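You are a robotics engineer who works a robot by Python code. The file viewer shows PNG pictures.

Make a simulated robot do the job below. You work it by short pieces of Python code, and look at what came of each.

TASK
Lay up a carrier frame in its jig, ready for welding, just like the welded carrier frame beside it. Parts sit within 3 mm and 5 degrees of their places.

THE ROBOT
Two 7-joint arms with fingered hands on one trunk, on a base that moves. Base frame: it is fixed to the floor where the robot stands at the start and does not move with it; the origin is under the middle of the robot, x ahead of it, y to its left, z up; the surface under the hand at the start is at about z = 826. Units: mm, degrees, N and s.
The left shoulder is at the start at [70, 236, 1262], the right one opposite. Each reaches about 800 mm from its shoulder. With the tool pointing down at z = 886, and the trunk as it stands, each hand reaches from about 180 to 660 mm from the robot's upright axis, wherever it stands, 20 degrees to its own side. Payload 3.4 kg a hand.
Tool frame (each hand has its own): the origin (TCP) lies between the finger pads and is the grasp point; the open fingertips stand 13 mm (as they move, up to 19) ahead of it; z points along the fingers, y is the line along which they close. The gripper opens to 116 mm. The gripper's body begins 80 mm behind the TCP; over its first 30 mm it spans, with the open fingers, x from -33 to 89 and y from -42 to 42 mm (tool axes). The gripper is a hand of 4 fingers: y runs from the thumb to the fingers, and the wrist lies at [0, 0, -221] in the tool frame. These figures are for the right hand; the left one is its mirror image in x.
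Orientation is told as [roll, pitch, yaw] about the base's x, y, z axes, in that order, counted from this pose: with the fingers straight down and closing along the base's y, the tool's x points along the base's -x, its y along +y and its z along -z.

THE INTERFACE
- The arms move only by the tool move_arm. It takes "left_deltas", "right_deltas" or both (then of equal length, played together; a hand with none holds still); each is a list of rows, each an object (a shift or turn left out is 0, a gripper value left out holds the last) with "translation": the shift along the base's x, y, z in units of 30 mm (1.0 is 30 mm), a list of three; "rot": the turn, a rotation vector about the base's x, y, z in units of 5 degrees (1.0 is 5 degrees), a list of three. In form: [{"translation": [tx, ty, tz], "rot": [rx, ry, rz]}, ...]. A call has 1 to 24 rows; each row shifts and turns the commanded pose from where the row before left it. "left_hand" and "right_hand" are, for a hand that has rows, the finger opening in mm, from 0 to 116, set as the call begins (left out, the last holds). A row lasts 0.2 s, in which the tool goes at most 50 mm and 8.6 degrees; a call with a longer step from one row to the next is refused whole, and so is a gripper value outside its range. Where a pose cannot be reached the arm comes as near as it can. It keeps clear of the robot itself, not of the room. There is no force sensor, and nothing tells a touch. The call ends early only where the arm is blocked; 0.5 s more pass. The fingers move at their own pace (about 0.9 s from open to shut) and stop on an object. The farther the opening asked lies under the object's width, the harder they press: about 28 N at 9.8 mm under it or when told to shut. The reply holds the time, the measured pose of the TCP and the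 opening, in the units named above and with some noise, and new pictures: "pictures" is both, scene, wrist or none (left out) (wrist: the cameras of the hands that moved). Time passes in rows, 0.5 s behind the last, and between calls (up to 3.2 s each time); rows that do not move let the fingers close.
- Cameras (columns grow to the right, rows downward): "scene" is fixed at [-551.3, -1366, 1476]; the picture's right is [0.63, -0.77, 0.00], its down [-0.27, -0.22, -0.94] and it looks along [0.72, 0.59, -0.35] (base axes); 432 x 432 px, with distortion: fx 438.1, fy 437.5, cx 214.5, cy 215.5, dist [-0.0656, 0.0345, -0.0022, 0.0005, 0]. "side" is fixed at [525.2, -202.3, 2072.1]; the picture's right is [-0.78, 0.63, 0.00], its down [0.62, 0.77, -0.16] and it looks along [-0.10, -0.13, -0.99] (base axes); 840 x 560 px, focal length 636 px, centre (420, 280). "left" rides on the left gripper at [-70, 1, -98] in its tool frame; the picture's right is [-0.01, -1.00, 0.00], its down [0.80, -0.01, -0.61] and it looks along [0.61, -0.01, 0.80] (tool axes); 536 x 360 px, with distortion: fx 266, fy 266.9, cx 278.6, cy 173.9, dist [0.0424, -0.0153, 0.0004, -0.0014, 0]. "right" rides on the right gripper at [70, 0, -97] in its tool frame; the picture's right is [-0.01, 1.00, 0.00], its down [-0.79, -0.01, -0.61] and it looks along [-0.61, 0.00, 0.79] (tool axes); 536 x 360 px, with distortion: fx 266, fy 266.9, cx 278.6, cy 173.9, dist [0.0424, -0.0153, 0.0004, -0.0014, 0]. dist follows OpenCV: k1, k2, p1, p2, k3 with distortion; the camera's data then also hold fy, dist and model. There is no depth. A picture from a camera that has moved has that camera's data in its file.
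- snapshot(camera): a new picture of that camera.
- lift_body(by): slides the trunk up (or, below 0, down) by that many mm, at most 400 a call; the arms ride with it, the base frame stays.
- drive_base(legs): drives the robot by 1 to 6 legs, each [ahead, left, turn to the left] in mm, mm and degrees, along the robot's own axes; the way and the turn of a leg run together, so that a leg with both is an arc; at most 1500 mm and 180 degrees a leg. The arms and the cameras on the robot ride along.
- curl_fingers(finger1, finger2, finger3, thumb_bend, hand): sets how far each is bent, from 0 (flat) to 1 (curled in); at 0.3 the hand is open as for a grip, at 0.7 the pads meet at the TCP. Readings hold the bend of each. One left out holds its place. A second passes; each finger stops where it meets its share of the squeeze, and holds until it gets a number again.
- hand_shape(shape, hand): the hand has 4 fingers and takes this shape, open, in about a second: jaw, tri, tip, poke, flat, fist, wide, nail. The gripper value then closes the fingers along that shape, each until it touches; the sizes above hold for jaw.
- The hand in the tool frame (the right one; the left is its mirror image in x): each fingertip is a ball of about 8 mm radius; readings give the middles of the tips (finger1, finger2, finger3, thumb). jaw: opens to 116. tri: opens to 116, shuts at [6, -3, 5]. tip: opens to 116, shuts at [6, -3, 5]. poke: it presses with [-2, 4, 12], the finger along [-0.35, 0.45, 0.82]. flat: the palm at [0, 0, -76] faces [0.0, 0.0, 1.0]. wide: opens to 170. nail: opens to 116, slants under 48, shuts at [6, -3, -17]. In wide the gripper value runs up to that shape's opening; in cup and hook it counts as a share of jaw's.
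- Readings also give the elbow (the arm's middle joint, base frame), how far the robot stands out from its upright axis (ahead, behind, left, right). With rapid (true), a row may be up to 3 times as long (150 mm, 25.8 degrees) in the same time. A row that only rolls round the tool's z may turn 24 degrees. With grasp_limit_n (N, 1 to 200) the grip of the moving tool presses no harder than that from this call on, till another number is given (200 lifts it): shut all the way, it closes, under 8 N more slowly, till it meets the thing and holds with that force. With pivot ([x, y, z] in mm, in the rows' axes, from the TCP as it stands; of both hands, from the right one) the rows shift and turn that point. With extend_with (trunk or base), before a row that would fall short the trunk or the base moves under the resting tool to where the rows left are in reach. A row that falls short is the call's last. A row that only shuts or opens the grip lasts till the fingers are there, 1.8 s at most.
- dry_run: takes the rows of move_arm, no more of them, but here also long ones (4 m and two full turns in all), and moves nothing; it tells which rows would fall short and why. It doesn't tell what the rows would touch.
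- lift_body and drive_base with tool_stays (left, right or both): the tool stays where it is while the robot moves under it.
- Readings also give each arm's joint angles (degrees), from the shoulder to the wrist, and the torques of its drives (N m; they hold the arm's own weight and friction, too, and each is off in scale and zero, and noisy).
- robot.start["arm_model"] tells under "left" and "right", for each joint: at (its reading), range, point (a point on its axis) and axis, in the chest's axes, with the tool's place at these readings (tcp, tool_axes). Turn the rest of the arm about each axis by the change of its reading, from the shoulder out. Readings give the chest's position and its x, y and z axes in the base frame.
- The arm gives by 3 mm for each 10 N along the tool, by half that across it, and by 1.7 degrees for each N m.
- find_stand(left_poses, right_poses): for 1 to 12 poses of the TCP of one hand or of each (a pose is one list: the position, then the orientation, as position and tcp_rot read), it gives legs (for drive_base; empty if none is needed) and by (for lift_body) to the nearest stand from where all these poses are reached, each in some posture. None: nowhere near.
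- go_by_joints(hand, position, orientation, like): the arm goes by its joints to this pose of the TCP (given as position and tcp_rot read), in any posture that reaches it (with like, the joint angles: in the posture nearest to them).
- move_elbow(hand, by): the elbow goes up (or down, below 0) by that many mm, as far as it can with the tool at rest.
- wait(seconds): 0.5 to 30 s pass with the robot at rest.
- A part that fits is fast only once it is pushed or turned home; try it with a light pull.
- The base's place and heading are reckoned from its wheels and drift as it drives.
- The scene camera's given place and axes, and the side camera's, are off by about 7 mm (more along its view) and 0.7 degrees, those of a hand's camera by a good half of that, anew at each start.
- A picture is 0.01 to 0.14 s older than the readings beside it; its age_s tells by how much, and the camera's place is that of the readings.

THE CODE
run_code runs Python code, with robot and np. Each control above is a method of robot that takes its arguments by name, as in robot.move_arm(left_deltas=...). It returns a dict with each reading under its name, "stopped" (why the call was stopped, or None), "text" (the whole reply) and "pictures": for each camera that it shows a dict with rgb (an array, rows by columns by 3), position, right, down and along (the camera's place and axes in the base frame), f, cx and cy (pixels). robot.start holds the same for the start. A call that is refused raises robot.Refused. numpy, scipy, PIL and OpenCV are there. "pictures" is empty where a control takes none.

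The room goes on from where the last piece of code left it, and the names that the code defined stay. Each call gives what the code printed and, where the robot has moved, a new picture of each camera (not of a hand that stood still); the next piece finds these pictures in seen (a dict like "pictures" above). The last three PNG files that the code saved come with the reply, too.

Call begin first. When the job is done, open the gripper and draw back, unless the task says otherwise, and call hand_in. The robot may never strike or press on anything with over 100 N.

Request:
begin()

```text
The code runs in /workdir/runs/start0.
time_s: 0.0
left_position: [522.1, -1.3, 1113.2]
left_tcp_rot: [0.1, 0.1, 0.1]
left_grip_width: 115.6
left_shape: jaw
left_bend: [0.3, 0.3, 0.3, 0.3]
left_fingertips: [[-18.7, 66.2, 4.2], [18.2, 66.0, 5.3], [18.7, -65.7, 5.4], [-19.2, -65.9, 5.0]]
left_joint angles: [92.4, 7.6, -79.4, 67.5, -92.1, 100.9, -30.1]
left_joint torques: [15.16, 0.35, 6.12, 1.36, 0.07, -0.13, -0.1]
left_elbow: [345.3, 244.8, 1279.3]
right_position: [356.3, -349.0, 1174.3]
right_tcp_rot: [0.0, 0.1, 0.0]
right_grip_width: 115.9
right_shape: jaw
right_bend: [0.3, 0.3, 0.3, 0.3]
right_fingertips: [[19.8, 65.7, 5.1], [-19.1, 65.7, 4.4], [-18.7, -65.6, 5.0], [19.2, -65.8, 4.7]]
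right_joint angles: [68.3, 82.3, -40.5, 121.6, -77.1, 115.1, 131.0]
right_joint torques: [5.3, 2.37, 5.56, -0.81, -0.02, 0.06, 0.05]
right_elbow: [128.7, -505.9, 1261.7]
trunk travel left (down, up): [-769.0, 171.0]
robot x, y, heading: [-0.2, 1.0, -0.0]
stands out: [618.0, 263.0, 312.0, 575.0]
chest position: [2.5, -2.1, 1261.8]
chest axes: [[1.0, 0.0, -0.0026], [0.0, 1.0, 0.0014], [0.0026, -0.0014, 1.0]]
at 0 s; pictures: scene, right, left, side
```

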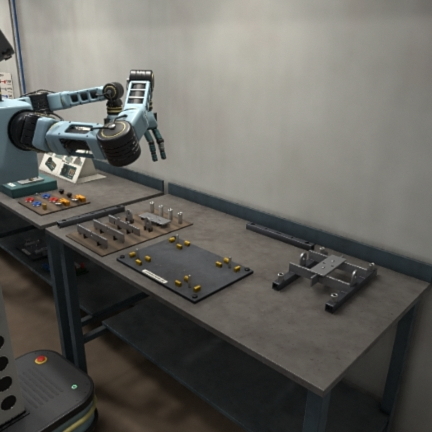

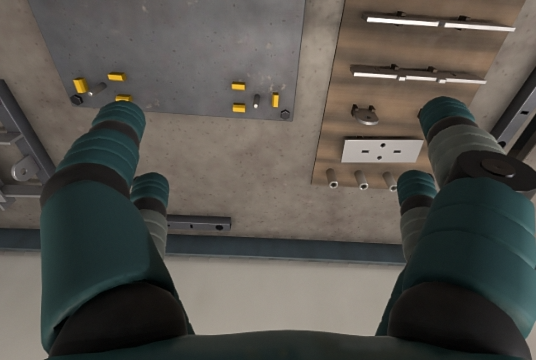

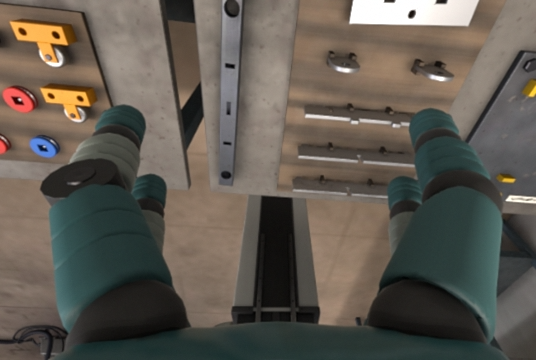

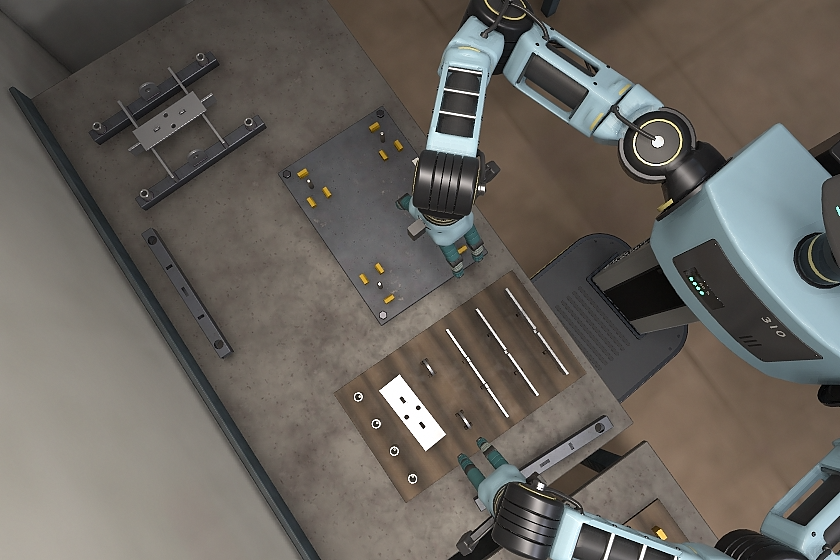

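```python
import numpy as np, cv2, json, os
from PIL import Image
print(robot.start.keys())
P=robot.start['pictures']
for k,v in P.items():
    print(k,{kk:(vv if kk!='rgb' else vv.shape) for kk,vv in v.items()})
print(robot.start['arm_model'])
def crop(pic,x0,y0,x1,y1,s,name):
    im=pic['rgb'] if isinstance(pic,dict) else pic
    c=cv2.resize(np.ascontiguousarray(im[y0:y1,x0:x1]),None,fx=s,fy=s,interpolation=cv2.INTER_CUBIC)
    Image.fromarray(c).save(name)
crop(P['side'],70,30,290,230,5,'a.png')
crop(P['side'],320,260,640,520,4,'b.png')
crop(P['scene'],230,210,400,330,6,'c.png')
```

```text
dict_keys(['stopped', 'text', 'time_s', 'left_position', 'left_tcp_rot', 'left_grip_width', 'left_shape', 'left_bend', 'left_fingertips', 'left_joint angles', 'left_joint torques', 'left_elbow', 'right_position', 'right_tcp_rot', 'right_grip_width', 'right_shape', 'right_bend', 'right_fingertips', 'right_joint angles', 'right_joint torques', 'right_elbow', 'trunk travel left (down, up)', 'robot x, y, heading', 'stands out', 'chest position', 'chest axes', 'pictures', 'arm_model'])
scene {'position': array([ -551.3, -1366. ,  1476. ]), 'right': array([ 0.6332, -0.774 ,  0.    ]), 'down': array([-0.2737, -0.2239, -0.9354]), 'along': array([ 0.724 ,  0.5923, -0.3536]), 'f': 438.1, 'cx': 214.5, 'cy': 215.5, 'fy': 437.5, 'dist': array([-0.0656,  0.0345, -0.0022,  0.0005,  0.    ]), 'model': 'radial', 'age_s': 0.129, 'rgb': (432, 432, 3)}
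right {'position': array([ 287.6, -350.2, 1273. ]), 'right': array([9.4e-03, 1.0e+00, 3.0e-04]), 'down': array([ 0.7946, -0.0077,  0.607 ]), 'along': array([ 0.607 , -0.0054, -0.7947]), 'f': 266.0, 'cx': 278.6, 'cy': 173.9, 'fy': 266.9, 'dist': array([ 0.0424, -0.0153,  0.0004, -0.0014,  0.    ]), 'model': 'radial', 'age_s': 0.13, 'rgb': (360, 536, 3)}
left {'position': array([5.9230e+02, 3.0000e-01, 1.2088e+03]), 'right': array([ 8.4e-03, -1.0e+00, -6.0e-04]), 'down': array([-0.7938, -0.0071,  0.6081]), 'along': array([-0.6081, -0.0047, -0.7938]), 'f': 266.0, 'cx': 278.6, 'cy': 173.9, 'fy': 266.9, 'dist': array([ 0.0424, -0.0153,  0.0004, -0.0014,  0.    ]), 'model': 'radial', 'age_s': 0.133, 'rgb': (360, 536, 3)}
side {'position': array([ 525.2, -202.3, 2072.1]), 'right': array([-0.7752,  0.6317,  0.    ]), 'down': array([ 0.6233,  0.765 , -0.1623]), 'along': array([-0.1026, -0.1259, -0.9867]), 'f': 635.8, 'cx': 420.0, 'cy': 280.0, 'age_s': 0.12, 'rgb': (560, 840, 3)}
{'left': {'at': [92.37, 7.63, -79.38, 67.49, -92.1, 100.92, -30.12], 'range': [[-66.0, 170.0], [-23.0, 147.0], [-147.0, 147.0], [2.0, 144.0], [-164.0, 164.0], [-115.0, 115.0], [-172.0, 172.0]], 'point': [[66.7, 171.0, 0.0], [66.7, 237.9, -0.1], [147.9, 248.8, 3.5], [341.0, 246.3, 17.3], [413.6, 178.1, 35.1], [515.2, 2.9, 75.0], [515.4, 2.8, 20.0]], 'axis': [[0.0, -1.0, 0.0014], [-0.0439, 0.0014, 0.999], [-0.9902, -0.1328, -0.0434], [0.0676, -0.1841, -0.9806], [-0.492, 0.8489, -0.1933], [0.8649, 0.5019, 0.0028], [-0.0044, 0.002, 1.0]], 'slides': [False, False, False, False, False, False, False], 'tcp': [516.1, 2.4, -146.4], 'tool_axes': [[-1.0, -0.0001, -0.0044], [-0.0001, 1.0, -0.002], [0.0044, -0.002, -1.0]]}, 'right': {'at': [68.26, 82.29, -40.48, 121.65, -77.12, 115.09, 130.96], 'range': [[-66.0, 170.0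], [-23.0, 147.0], [-147.0, 147.0], [2.0, 144.0], [-164.0, 164.0], [-115.0, 115.0], [-172.0, 172.0]], 'point': [[66.7, -167.4, 0.5], [66.7, -234.3, 0.6], [76.9, -315.6, -3.3], [125.9, -502.8, 1.0], [208.4, -467.9, 48.2], [349.2, -345.2, 136.1], [349.4, -345.3, 81.1]], 'axis': [[0.0, -1.0, 0.0014], [-0.3679, -0.0013, -0.9299], [0.1247, -0.991, -0.0479], [-0.4621, -0.1008, 0.8811], [0.682, 0.5947, 0.4257], [-0.6556, 0.7551, -0.0045], [0.0043, -0.0021, -1.0]], 'slides': [False, False, False, False, False, False, False], 'tcp': [350.1, -345.7, -85.3], 'tool_axes': [[-1.0, -0.0001, -0.0043], [-0.0001, 1.0, -0.0021], [0.0043, -0.0021, -1.0]]}}
at 0 s; pictures: a.png, b.png, c.png
```

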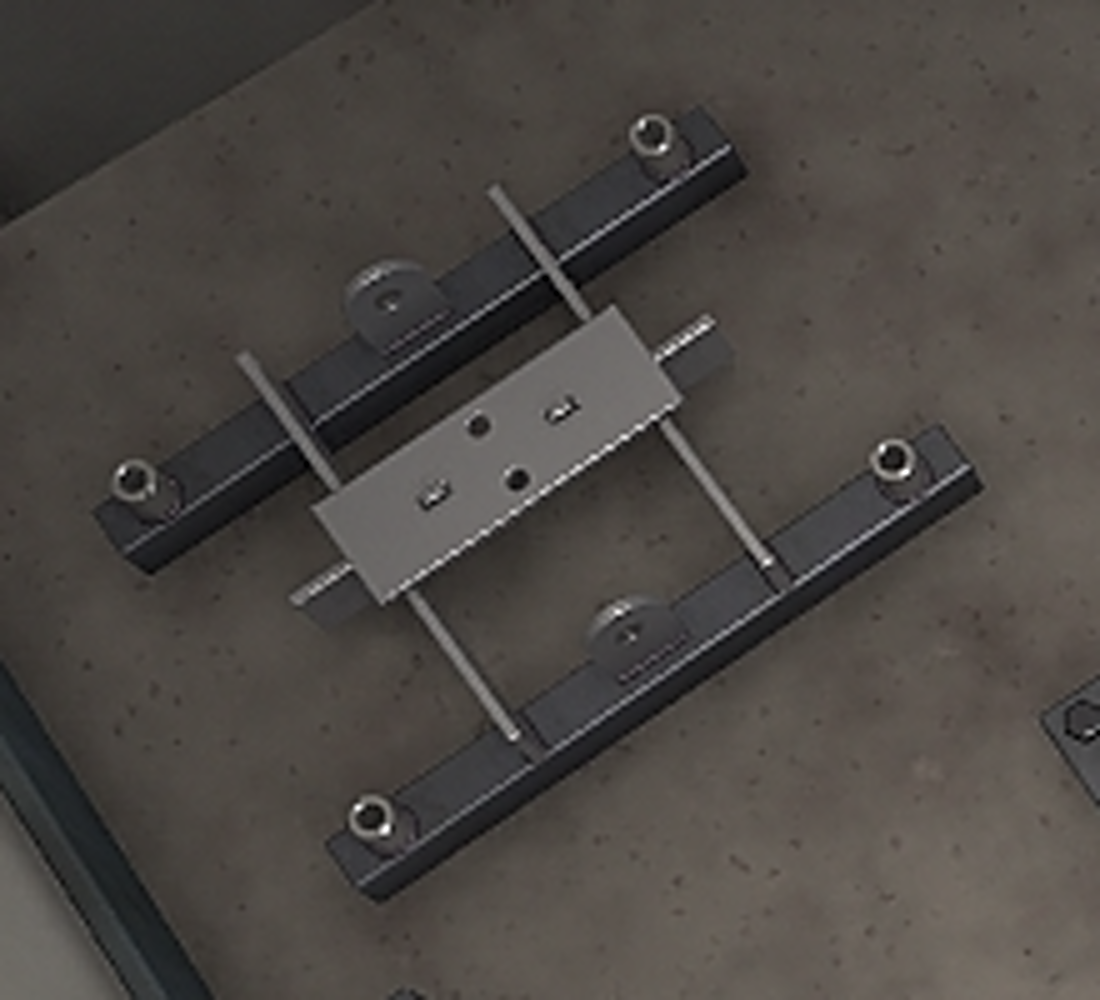

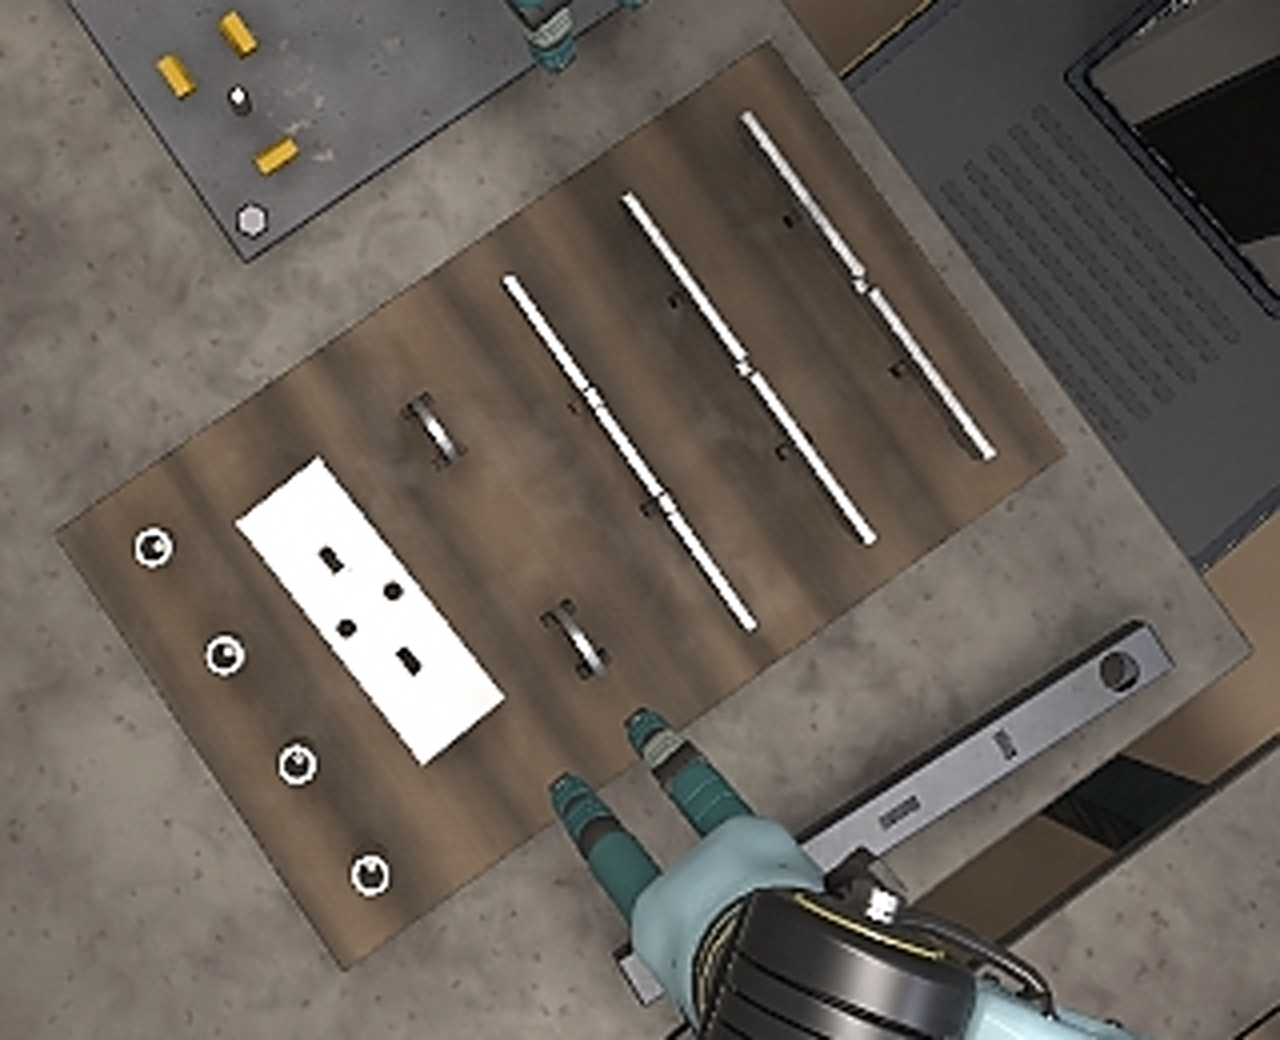

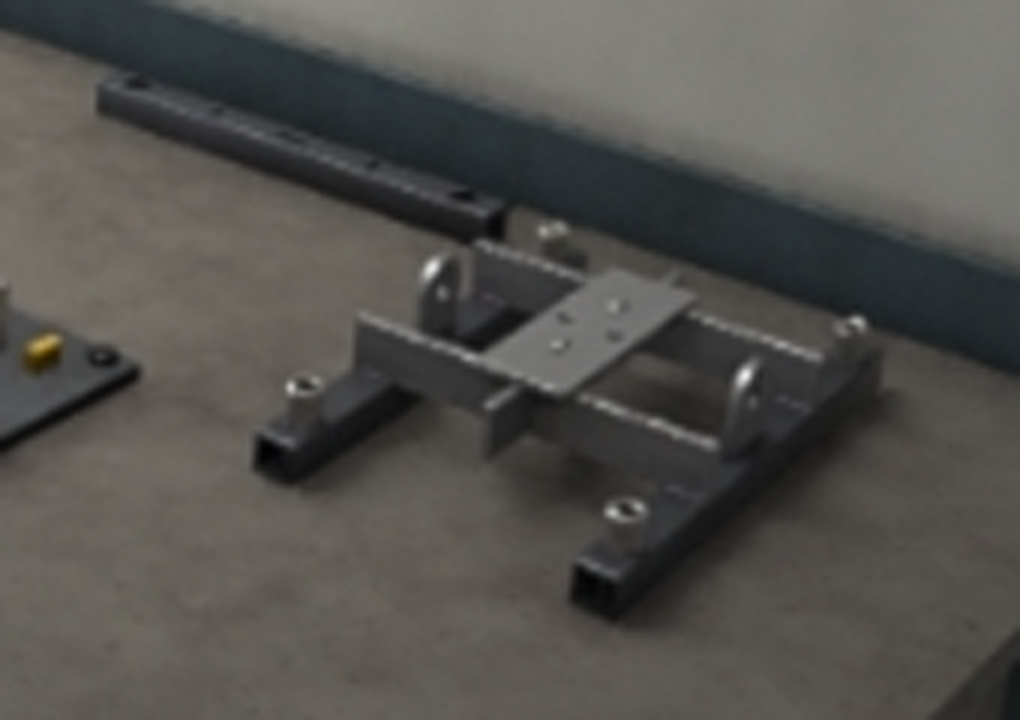

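```python
import time, pickle
from scipy.spatial.transform import Rotation as Rot
def Kof(p):
    return np.array([[p['f'],0,p['cx']],[0,p.get('fy',p['f']),p['cy']],[0,0,1.]])
def Dof(p): return np.array(p.get('dist',np.zeros(5)),float)
def Rof(p):
    R=np.array([p['right'],p['down'],p['along']],float)
    u,s,vt=np.linalg.svd(R); return u@vt
def proj(p,X):
    X=np.asarray(X,float); sh=X.shape[:-1]
    Xc=(X.reshape(-1,3)-p['position'])@Rof(p).T
    x=Xc[:,0]/Xc[:,2]; y=Xc[:,1]/Xc[:,2]
    k1,k2,p1,p2,k3=Dof(p); r2=x*x+y*y
    rad=1+k1*r2+k2*r2**2+k3*r2**3
    xd=x*rad+2*p1*x*y+p2*(r2+2*x*x); yd=y*rad+p1*(r2+2*y*y)+2*p2*x*y
    K=Kof(p)
    uv=np.stack([K[0,0]*xd+K[0,2],K[1,1]*yd+K[1,2]],-1)
    uv[(Xc[:,2]<1)|(r2>3)]=-1e4
    return uv.reshape(sh+(2,))
def ray(p,uv):
    uv=np.asarray(uv,float).reshape(-1,1,2)
    n=cv2.undistortPointsIter(uv,Kof(p),Dof(p),None,None,(cv2.TERM_CRITERIA_COUNT|cv2.TERM_CRITERIA_EPS,50,1e-9)).reshape(-1,2)
    d=np.c_[n,np.ones(len(n))]@Rof(p)
    return d/np.linalg.norm(d,axis=1,keepdims=True)
def onz(p,uv,z):
    d=ray(p,uv); t=(z-p['position'][2])/d[:,2]
    return p['position']+d*t[:,None]
def tri(obs):
    A=np.zeros((3,3));b=np.zeros(3)
    for p,uv in obs:
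        d=ray(p,uv)[0];M=np.eye(3)-np.outer(d,d);A+=M;b+=M@p['position']
    X=np.linalg.solve(A,b)
    return X,[np.round(proj(p,X)-np.array(uv),1) for p,uv in obs]
def ortho(p,x0,x1,y0,y1,z,s,name=None,grid=50,gain=1.0):
    # picture: up=+x, left=+y ; s px per mm
    xs=x1-(np.arange(int((x1-x0)*s))+.5)/s; ys=y1-(np.arange(int((y1-y0)*s))+.5)/s
    XX,YY=np.meshgrid(xs,ys,indexing='ij')
    uv=proj(p,np.stack([XX,YY,np.full_like(XX,z)],-1)).astype(np.float32)
    im=cv2.remap(p['rgb'],uv[...,0],uv[...,1],cv2.INTER_CUBIC)
    if gain!=1: im=np.clip(255*(im/255.)**(1/gain),0,255).astype(np.uint8)
    if grid:
        ov=im.copy()
        for x in np.arange(np.ceil(x0/grid)*grid,x1,grid):
            r=int((x1-x)*s); cv2.line(ov,(0,r),(im.shape[1],r),(0,255,255),1)
        for y in np.arange(np.ceil(y0/grid)*grid,y1,grid):
            c=int((y1-y)*s); cv2.line(ov,(c,0),(c,im.shape[0]),(0,255,255),1)
        im=cv2.addWeighted(im,.75,ov,.25,0)
        for x in np.arange(np.ceil(x0/grid)*grid,x1,grid):
            r=int((x1-x)*s); cv2.putText(im,'%d'%x,(2,r-2),0,.4,(255,255,0),1)
        for y in np.arange(np.ceil(y0/grid)*grid,y1,grid):
            c=int((y1-y)*s); cv2.putText(im,'%d'%y,(c+2,12),0,.4,(255,255,0),1)
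    if name: Image.fromarray(im).save(name)
    return im
ortho(P['side'],150,950,-1100,300,840,1.1,'a.png',gain=1.3)
crop(P['scene'],30,180,270,320,5,'b.png')
crop(P['right'],280,0,536,220,4,'c.png')
```

```text
at 0 s; pictures: a.png, b.png, c.png
```

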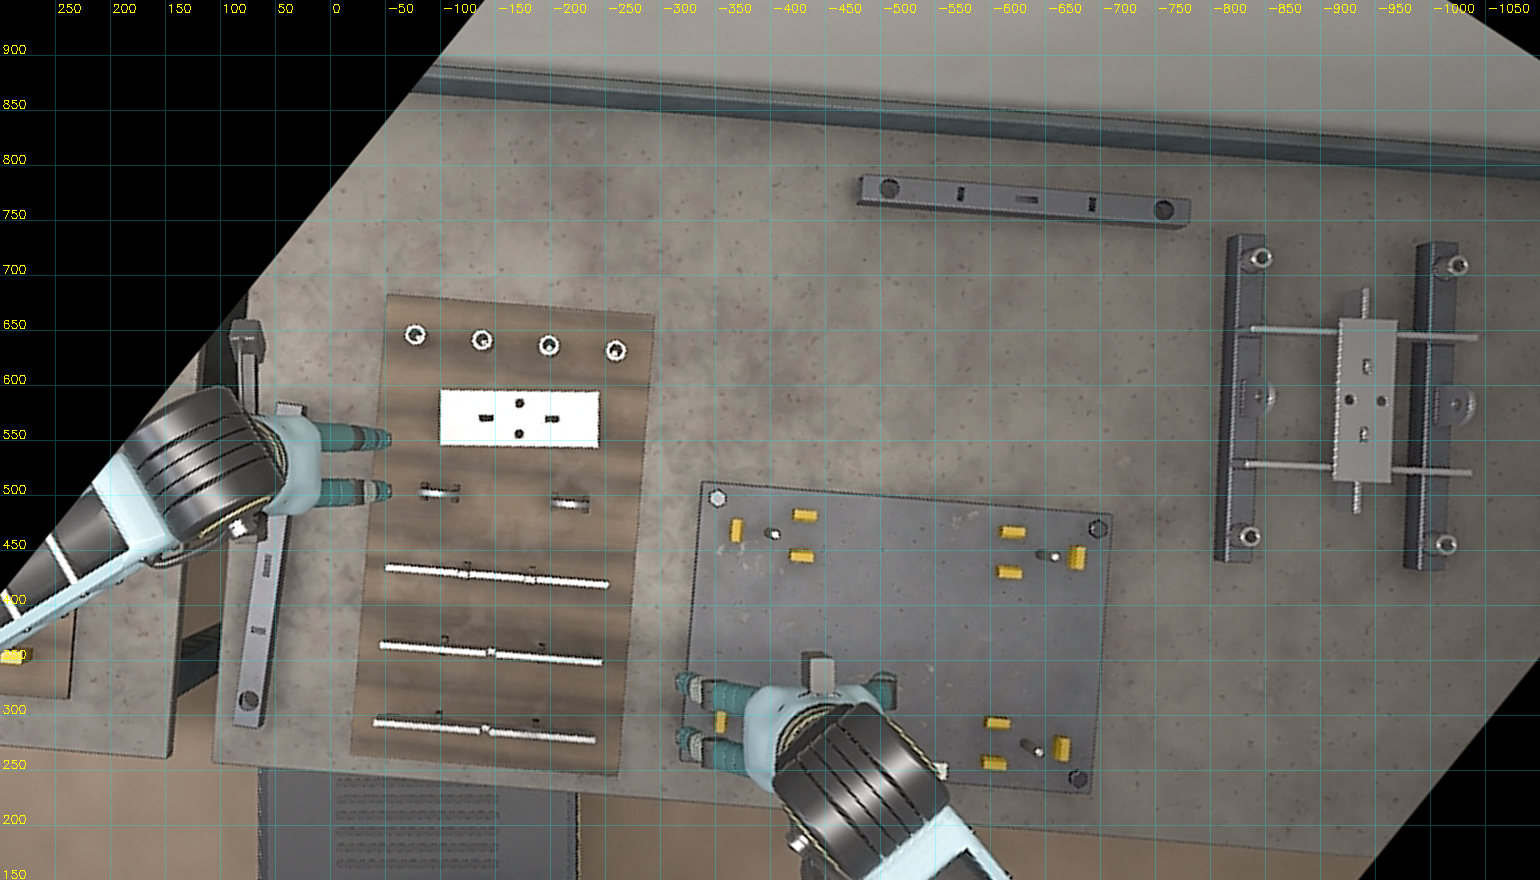

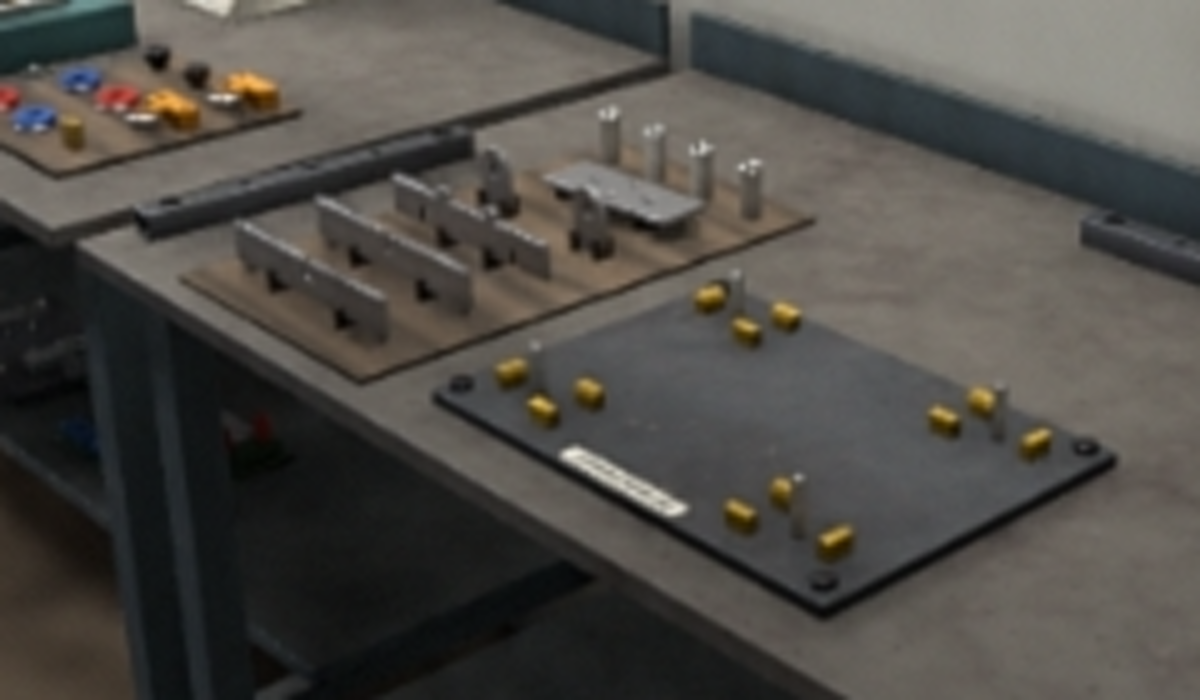

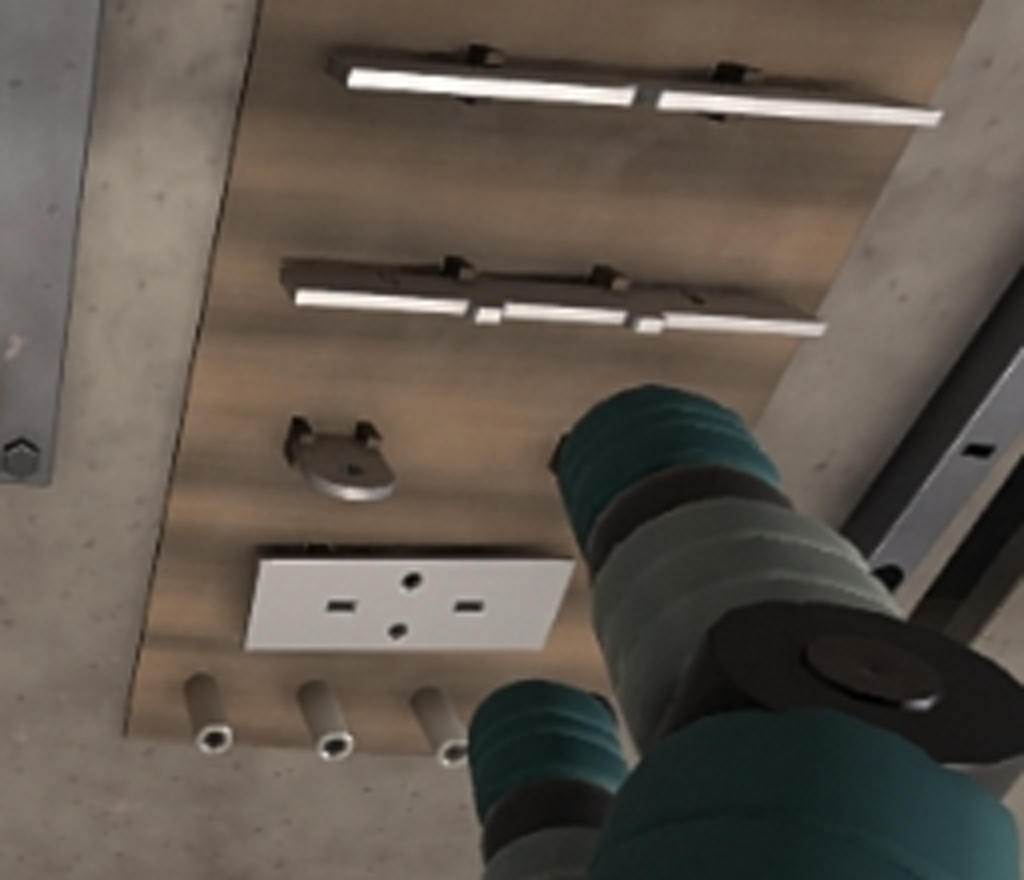

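```python
def gam(im,g): return np.clip(255*(im/255.)**(1/g),0,255).astype(np.uint8)
crop(gam(P['scene']['rgb'],1.8),0,200,432,432,3,'a.png')
crop(gam(P['side']['rgb'],1.5),500,100,840,440,3,'b.png')
crop(gam(P['left']['rgb'],1.5),0,0,536,360,2,'c.png')
print(robot.start['text'])
```

```text
time_s: 0.0
left_position: [522.1, -1.3, 1113.2]
left_tcp_rot: [0.1, 0.1, 0.1]
left_grip_width: 115.6
left_shape: jaw
left_bend: [0.3, 0.3, 0.3, 0.3]
left_fingertips: [[-18.7, 66.2, 4.2], [18.2, 66.0, 5.3], [18.7, -65.7, 5.4], [-19.2, -65.9, 5.0]]
left_joint angles: [92.4, 7.6, -79.4, 67.5, -92.1, 100.9, -30.1]
left_joint torques: [15.16, 0.35, 6.12, 1.36, 0.07, -0.13, -0.1]
left_elbow: [345.3, 244.8, 1279.3]
right_position: [356.3, -349.0, 1174.3]
right_tcp_rot: [0.0, 0.1, 0.0]
right_grip_width: 115.9
right_shape: jaw
right_bend: [0.3, 0.3, 0.3, 0.3]
right_fingertips: [[19.8, 65.7, 5.1], [-19.1, 65.7, 4.4], [-18.7, -65.6, 5.0], [19.2, -65.8, 4.7]]
right_joint angles: [68.3, 82.3, -40.5, 121.6, -77.1, 115.1, 131.0]
right_joint torques: [5.3, 2.37, 5.56, -0.81, -0.02, 0.06, 0.05]
right_elbow: [128.7, -505.9, 1261.7]
trunk travel left (down, up): [-769.0, 171.0]
robot x, y, heading: [-0.2, 1.0, -0.0]
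stands out: [618.0, 263.0, 312.0, 575.0]
chest position: [2.5, -2.1, 1261.8]
chest axes: [[1.0, 0.0, -0.0026], [0.0, 1.0, 0.0014], [0.0026, -0.0014, 1.0]]
at 0 s; pictures: a.png, b.png, c.png
```

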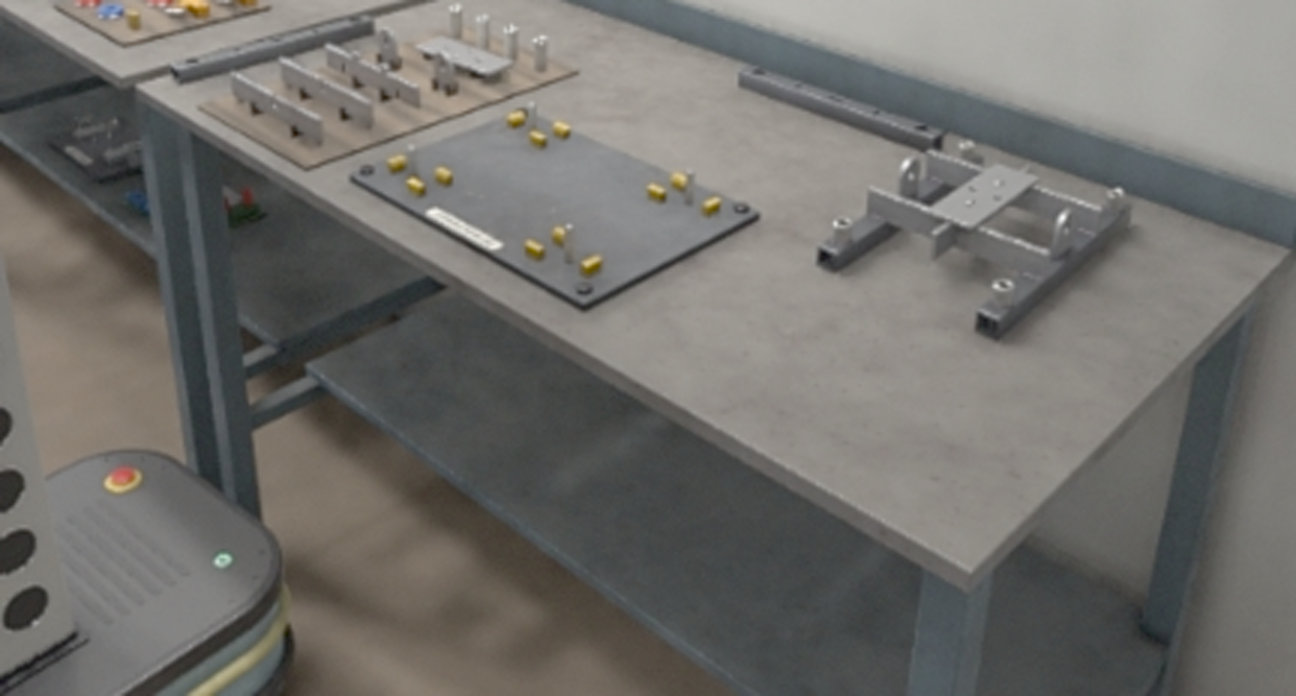

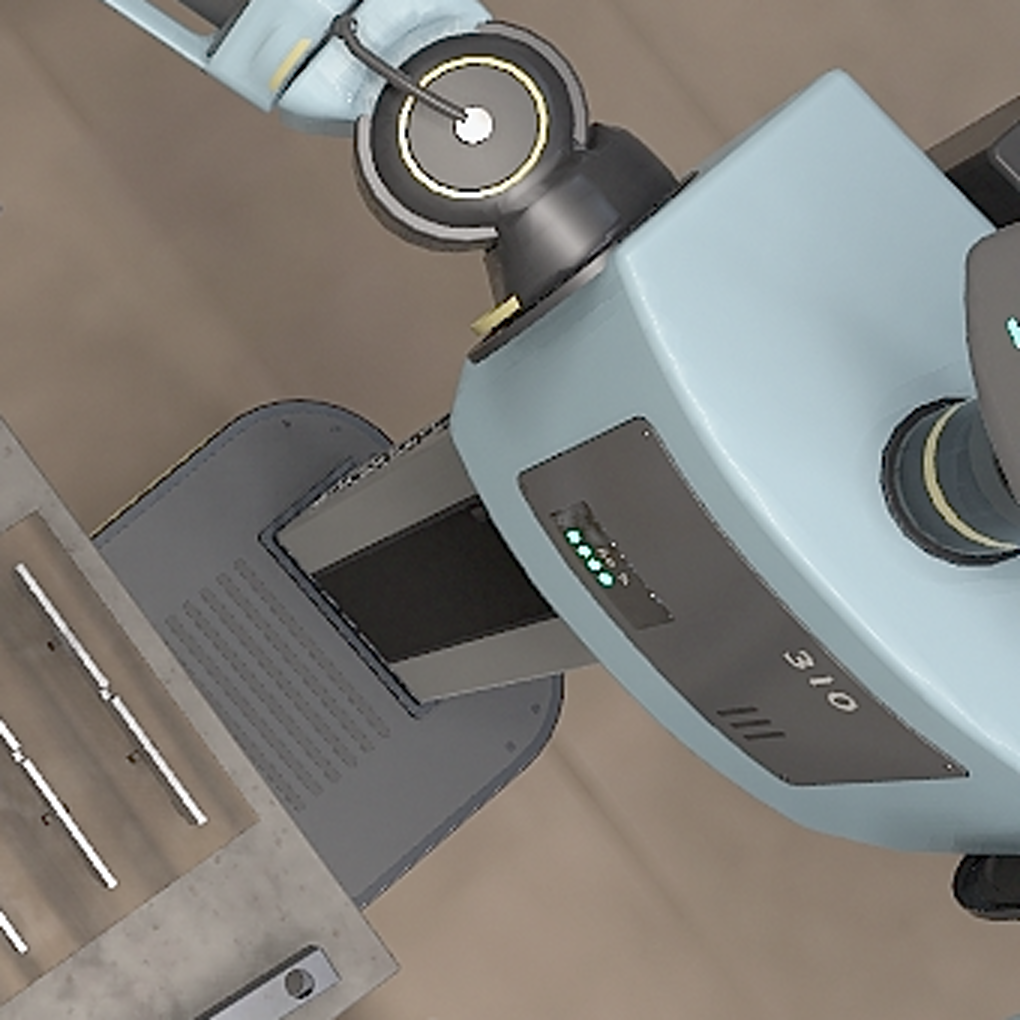

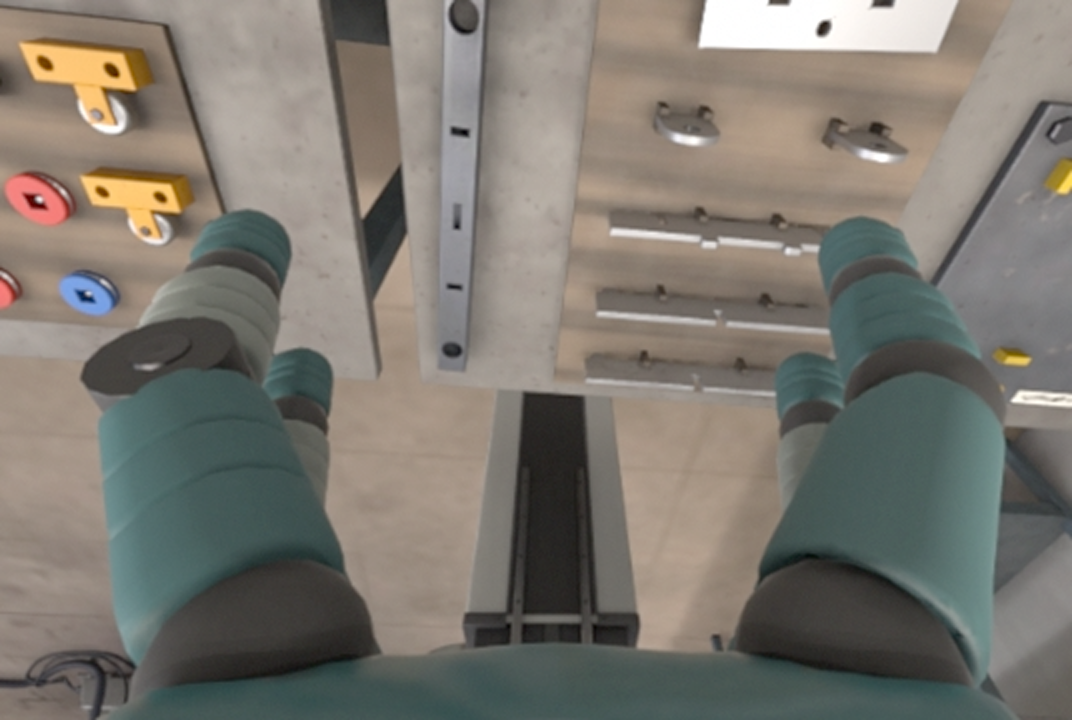

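```python
def ony(p,uv,y):
    d=ray(p,uv); t=(y-p['position'][1])/d[:,1]
    return p['position']+d*t[:,None]
sc=P['scene'];sd=P['side']
print('table corner L',onz(sc,[137/3,200+88/3],826),'R',onz(sc,[972/3,200+572/3],826),'back R',onz(sc,[1290/3,200+250/3],826))
for y in (40,70,100): print('shelf corner',ony(sc,[308/3,200+368/3],y),'leg',ony(sc,[222/3,200+480/3],y))
for z in (200,250,300): print(z,'base',onz(sc,[[122/3,200+480/3],[224/3,200+560/3],[275/3,200+555/3],[170/3,200+460/3],[78/3,200+635/3]],z).round())
for z in (200,250,300): print(z,'side',onz(sd,[[500+270/3,100+535/3],[500+420/3,100+705/3],[500+95/3,100+540/3],[500+360/3,100+905/3]],z).round())

R0=np.diag([-1.,1,-1])
def rpy2R(r): return Rot.from_euler('xyz',r,degrees=True).as_matrix()@R0
def R2rpy(R): return Rot.from_matrix(R@R0).as_euler('xyz',degrees=True)
last=dict(robot.start)
LOG=[]
def upd(r):
    global last
    last=r
    LOG.append({k:v for k,v in r.items() if k not in('pictures','text')})
    if r.get('stopped'): print('STOPPED:',r['stopped'])
    return r
def meas(h,r=None):
    r=r or last
    return np.array(r[h+'_position'],float),rpy2R(r[h+'_tcp_rot'])
r=robot.snapshot(camera='right'); print(r.keys()); print(r['text'])
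```

```text
table corner L [[242.50060289 135.14367225 826.        ]] R [[  133.19549717 -1096.06175798   826.        ]] back R [[  740.93642719 -1145.36268319   826.        ]]
shelf corner [[390.22710711  40.         358.74017013]] leg [[227.48504265  40.         255.64516199]]
shelf corner [[410.31659019  70.         334.90105569]] leg [[244.1020777   70.         229.60629631]]
shelf corner [[430.40607328 100.         311.06194126]] leg [[260.71911275 100.         203.56743064]]
200 base [[166. 217. 200.]
 [167. -41. 200.]
 [218. -86. 200.]
 [239. 204. 200.]
 [-32. -14. 200.]]
250 base [[ 138.  155.  250.]
 [ 139.  -93.  250.]
 [ 188. -136.  250.]
 [ 208.  142.  250.]
 [ -52.  -67.  250.]]
300 base [[ 110.   93.  300.]
 [ 111. -145.  300.]
 [ 158. -186.  300.]
 [ 177.   81.  300.]
 [ -73. -120.  300.]]
200 side [[ -66. -124.  200.]
 [ -68.   95.  200.]
 [  72. -231.  200.]
 [ 107.  201.  200.]]
250 side [[ -50. -126.  250.]
 [ -52.   87.  250.]
 [  84. -230.  250.]
 [ 119.  190.  250.]]
300 side [[ -34. -129.  300.]
 [ -36.   79.  300.]
 [  96. -229.  300.]
 [ 130.  179.  300.]]
dict_keys(['stopped', 'text', 'taken', 'pictures'])
taken
at 0 s; pictures: none, as the robot has not moved
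```

```python
def rows_between(p0,Ra,p1,Rb,step=30.,astep=6.,nmin=1):
    dp=np.asarray(p1,float)-p0; rv=Rot.from_matrix(Rb@Ra.T).as_rotvec(degrees=True)
    n=max(nmin,int(np.ceil(np.linalg.norm(dp)/step-1e-6)),int(np.ceil(np.linalg.norm(rv)/astep-1e-6)))
    return [{'translation':(dp/n/30).tolist(),'rot':(rv/n/5).tolist()} for _ in range(n)]
def send(h,rows,grip=None,pictures='none',**kw):
    r=None
    for i in range(0,len(rows),24):
        a={h+'_deltas':rows[i:i+24]}
        if grip is not None: a[h+'_hand']=grip
        r=upd(robot.move_arm(**a,pictures=pictures,**kw))
        if r.get('stopped'): break
    return r
ZERO={'translation':[0,0,0],'rot':[0,0,0]}
def dry(h,p,R):
    p0,Ra=meas(h)
    r=robot.dry_run(**{h+'_deltas':rows_between(p0,Ra,p,R,step=100,astep=20,nmin=4)[:24]})
    return r['text']
def show(h,r=None):
    r=r or last
    print(h,r[h+'_position'],r[h+'_tcp_rot'],'grip',r[h+'_grip_width'],'q',r[h+'_joint angles'],'elb',r[h+'_elbow'],'chest',r['chest position'])
rs=[upd(robot.wait(seconds=0.5)) for i in range(8)]
for k in ['right_position','right_tcp_rot','left_position','left_tcp_rot','right_joint angles','right_joint torques','chest position','robot x, y, heading']:
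    a=np.array([x[k] for x in rs]);print(k,a.mean(0).round(2),a.std(0).round(2))
for i in range(3):
    s=robot.snapshot(camera='right')['pictures']['right'];print(s['position'],s['along'],s['age_s'])
print(dry('left',[400,120,1130],rpy2R([0,0,0])))
```

```text
right_position [ 356.31 -348.69 1174.5 ] [0.03 0.03 0.  ]
right_tcp_rot [0.1 0.1 0. ] [0. 0. 0.]
left_position [ 5.22210e+02 -9.90000e-01  1.11363e+03] [0.03 0.03 0.04]
left_tcp_rot [0.1 0.1 0.1] [0. 0. 0.]
right_joint angles [ 68.3  82.2 -40.5 121.6 -77.1 115.2 131. ] [0. 0. 0. 0. 0. 0. 0.]
right_joint torques [ 5.32  2.38  5.49 -0.82 -0.02  0.06  0.03] [0.04 0.12 0.04 0.05 0.01 0.02 0.01]
chest position [   2.55   -2.1  1261.8 ] [0.05 0.   0.  ]
robot x, y, heading [-0.2  1.   0. ] [0. 0. 0.]
[ 287.7 -349.9 1273.3] [ 0.6062 -0.0046 -0.7953] 0.124
[ 287.7 -349.9 1273.3] [ 0.6062 -0.0046 -0.7953] 0.124
[ 287.7 -349.9 1273.3] [ 0.6062 -0.0046 -0.7953] 0.124
every row is in reach
left fingertips at the last pose, as now bent (base frame): [[417.0, 187.0, 1125.0], [379.0, 187.0, 1125.0], [379.0, 55.0, 1125.0], [417.0, 55.0, 1125.0]]
at 4 s; pictures: scene, side
```

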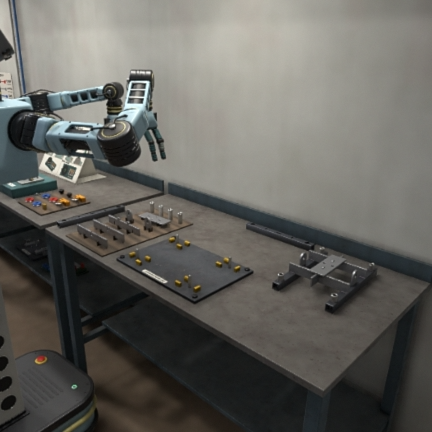

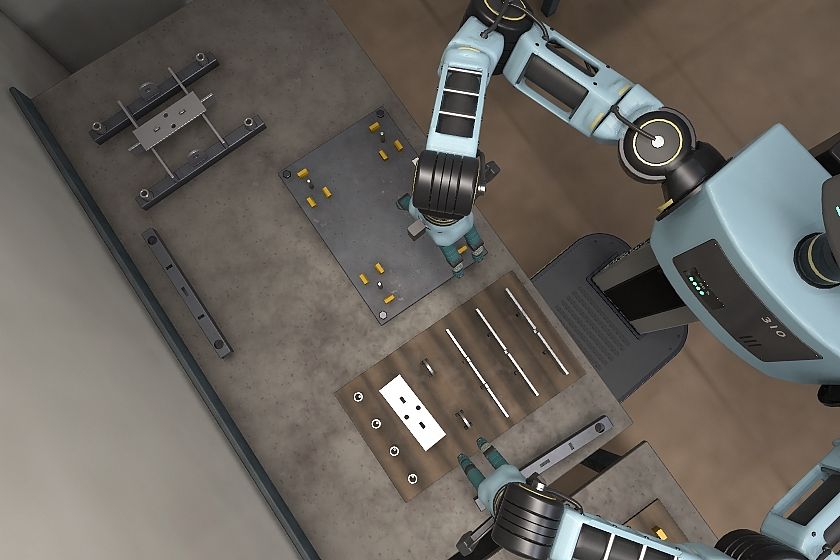

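```python
def go(h,p=None,rpy=None,R=None,step=30.,astep=6.,grip=None,fix=1,tol=0.25,atol=0.15,**kw):
    p0,Ra=meas(h)
    if R is None: R=Ra if rpy is None else rpy2R(rpy)
    p=p0 if p is None else np.asarray(p,float)
    r=send(h,rows_between(p0,Ra,p,R,step,astep),grip=grip,**kw)
    for i in range(fix):
        if r.get('stopped'): break
        p0,Ra=meas(h)
        e=np.linalg.norm(p-p0);ea=np.degrees(Rot.from_matrix(R@Ra.T).magnitude())
        if (e<tol and ea<atol): break
        if e>6 or ea>3: print('far off',e,ea);break
        r=send(h,rows_between(p0,Ra,p,R,step,astep),**kw)
    return r
r=go('left',[380,150,1080],[0,0,0]);show('left');print(r['text'][-300:])
r=go('right',[380,-330,1080],[0,0,0]);show('right')
r=upd(robot.drive_base(legs=[[-20,0,0],[0,-600,0]]));print(r['text'])
```

```text
left [380.3, 151.1, 1080.6] [-0.2, -0.1, 0.1] grip 115.6 q [83.7, 50.7, -75.6, 124.3, -88.1, 99.8, -16.7] elb [263.2, 430.1, 1248.0] chest [3.1, -0.6, 1261.7]
t joints allow a turn about the tool's z of: [150.0, -190.0]
trunk travel left (down, up): [-769.0, 171.0]
robot x, y, heading: [-0.2, 1.0, -0.0]
stands out: [476.0, 263.0, 496.0, 574.0]
chest position: [3.1, -0.6, 1261.7]
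chest axes: [[1.0, 0.0, -0.0022], [0.0, 1.0, 0.0006], [0.0022, -0.0006, 1.0]]
right [379.6, -329.5, 1080.4] [-0.1, -0.1, 0.0] grip 115.9 q [57.4, 81.4, -47.9, 124.1, -88.7, 100.7, 131.1] elb [131.3, -499.7, 1244.9] chest [3.1, -0.6, 1261.7]
time_s: 14.2
left_position: [359.7, -442.6, 1080.9]
left_tcp_rot: [-0.4, -0.1, -0.1]
left_grip_width: 115.6
left_shape: jaw
left_bend: [0.3, 0.3, 0.3, 0.3]
left_fingertips: [[-18.7, 66.2, 4.2], [18.2, 66.0, 5.3], [18.7, -65.7, 5.4], [-19.2, -65.9, 5.0]]
left_joint angles: [83.6, 50.8, -75.7, 124.4, -88.2, 99.7, -16.7]
left_joint torques: [10.91, 0.41, 6.1, 0.78, 0.04, -0.08, -0.09]
left_elbow: [244.3, -163.9, 1247.0]
right_position: [359.2, -923.1, 1079.7]
right_tcp_rot: [-0.5, -0.2, 0.0]
right_grip_width: 115.9
right_shape: jaw
right_bend: [0.3, 0.3, 0.3, 0.3]
right_fingertips: [[19.8, 65.7, 5.1], [-19.1, 65.7, 4.4], [-18.7, -65.6, 5.0], [19.2, -65.8, 4.7]]
right_joint angles: [57.4, 81.3, -47.9, 124.1, -88.9, 100.7, 131.1]
right_joint torques: [5.37, 3.45, 5.84, -0.29, 0.03, 0.03, 0.02]
right_elbow: [112.5, -1096.9, 1246.6]
trunk travel left (down, up): [-769.0, 171.0]
robot x, y, heading: [-24.9, -593.4, 0.1]
stands out: [476.0, 263.0, 498.0, 571.0]
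chest position: [-19.0, -593.1, 1262.4]
chest axes: [[1.0, -0.0016, -0.0022], [0.0016, 1.0, -0.0008], [0.0022, 0.0008, 1.0]]
at 14 s; pictures: scene, right, left, side
```

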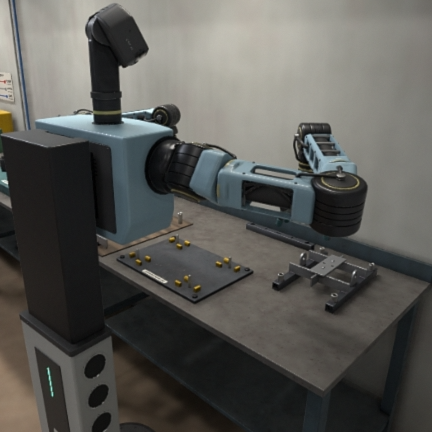

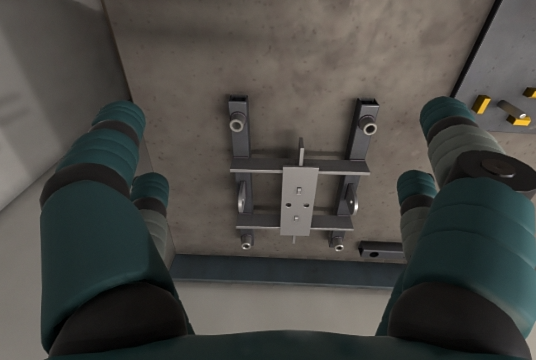

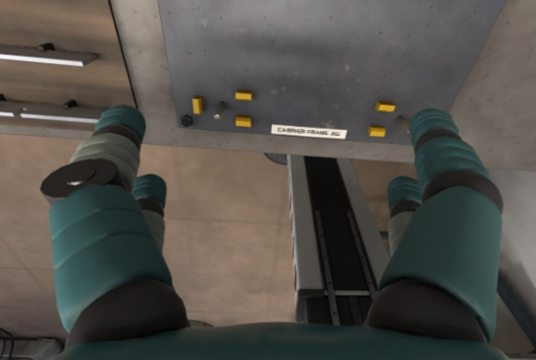

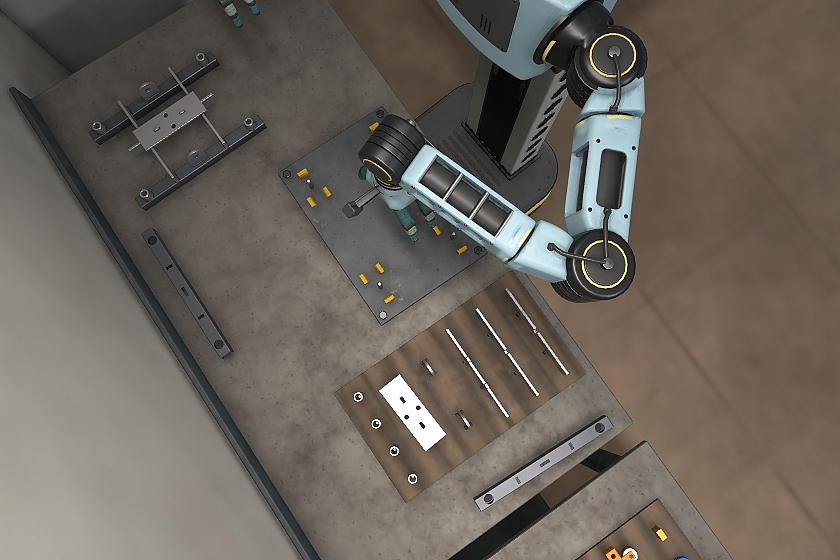

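```python
SH=[]
def snap(h,tag=''):
    r=upd(robot.wait(seconds=0.5))
    p=dict(robot.snapshot(camera=h)['pictures'][h])
    p['tag']=tag;p['hand']=h
    if h in('left','right'):
        p['tp'],p['tR']=meas(h);p['q']=r[h+'_joint angles'];p['chest']=r['chest position'];p['chestR']=r['chest axes'];p['base']=r['robot x, y, heading'];p['tips']=r[h+'_fingertips']
    SH.append(p);p['i']=len(SH)-1
    return p
def sv(p,name,s=2,g=1.3,box=None):
    im=gam(p['rgb'],g)
    x0,y0,x1,y1=box or (0,0,im.shape[1],im.shape[0])
    crop(im,x0,y0,x1,y1,s,name)
upd(robot.hand_shape(shape='wide',hand='right'))
go('right',[440,-920,960],[0,0,0]);show('right')
a=snap('right','model');sv(a,'a.png',2.5,1.5)
go('right',[460,-960,1000],[0,0,90]);show('right')
go('right',[540,-1010,980],[0,0,90]);show('right')
b=snap('right','model');sv(b,'b.png',2.5,1.5)
go('right',[500,-940,1010],[0,0,180]);show('right')
go('right',[570,-920,990],[0,37.6,180]);show('right')
c=snap('right','model');sv(c,'c.png',2.5,1.5)
```

```text
right [441.1, -920.9, 958.2] [0.2, 0.0, 0.0] grip 170.1 q [51.0, 63.5, -56.6, 102.1, -106.5, 90.9, 123.5] elb [168.3, -1064.5, 1186.2] chest [-18.7, -595.1, 1262.5]
right [459.8, -959.8, 1001.1] [0.0, -0.2, 90.1] grip 170.1 q [58.4, 65.3, -57.2, 95.7, -102.2, 94.5, 25.9] elb [170.6, -1069.5, 1204.9] chest [-18.6, -595.2, 1262.5]
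right [540.2, -1009.3, 980.3] [-0.1, -0.1, 89.7] grip 170.1 q [66.0, 49.9, -59.5, 62.5, -108.9, 92.8, 8.2] elb [233.6, -1023.0, 1196.9] chest [-18.2, -595.3, 1262.5]
right [500.8, -939.6, 1010.0] [0.1, 0.0, -180.0] grip 170.1 q [66.9, 56.6, -63.1, 85.9, -103.2, 96.2, -64.6] elb [208.0, -1045.3, 1207.1] chest [-18.5, -595.2, 1262.5]
right [571.6, -920.8, 990.0] [-0.2, 37.7, -179.8] grip 170.1 q [53.6, 65.3, -62.9, 102.7, -129.8, 56.3, -47.9] elb [166.7, -1070.8, 1191.0] chest [-19.9, -594.5, 1263.0]
at 32 s; pictures: scene, right, side, a.png, b.png, c.png
```

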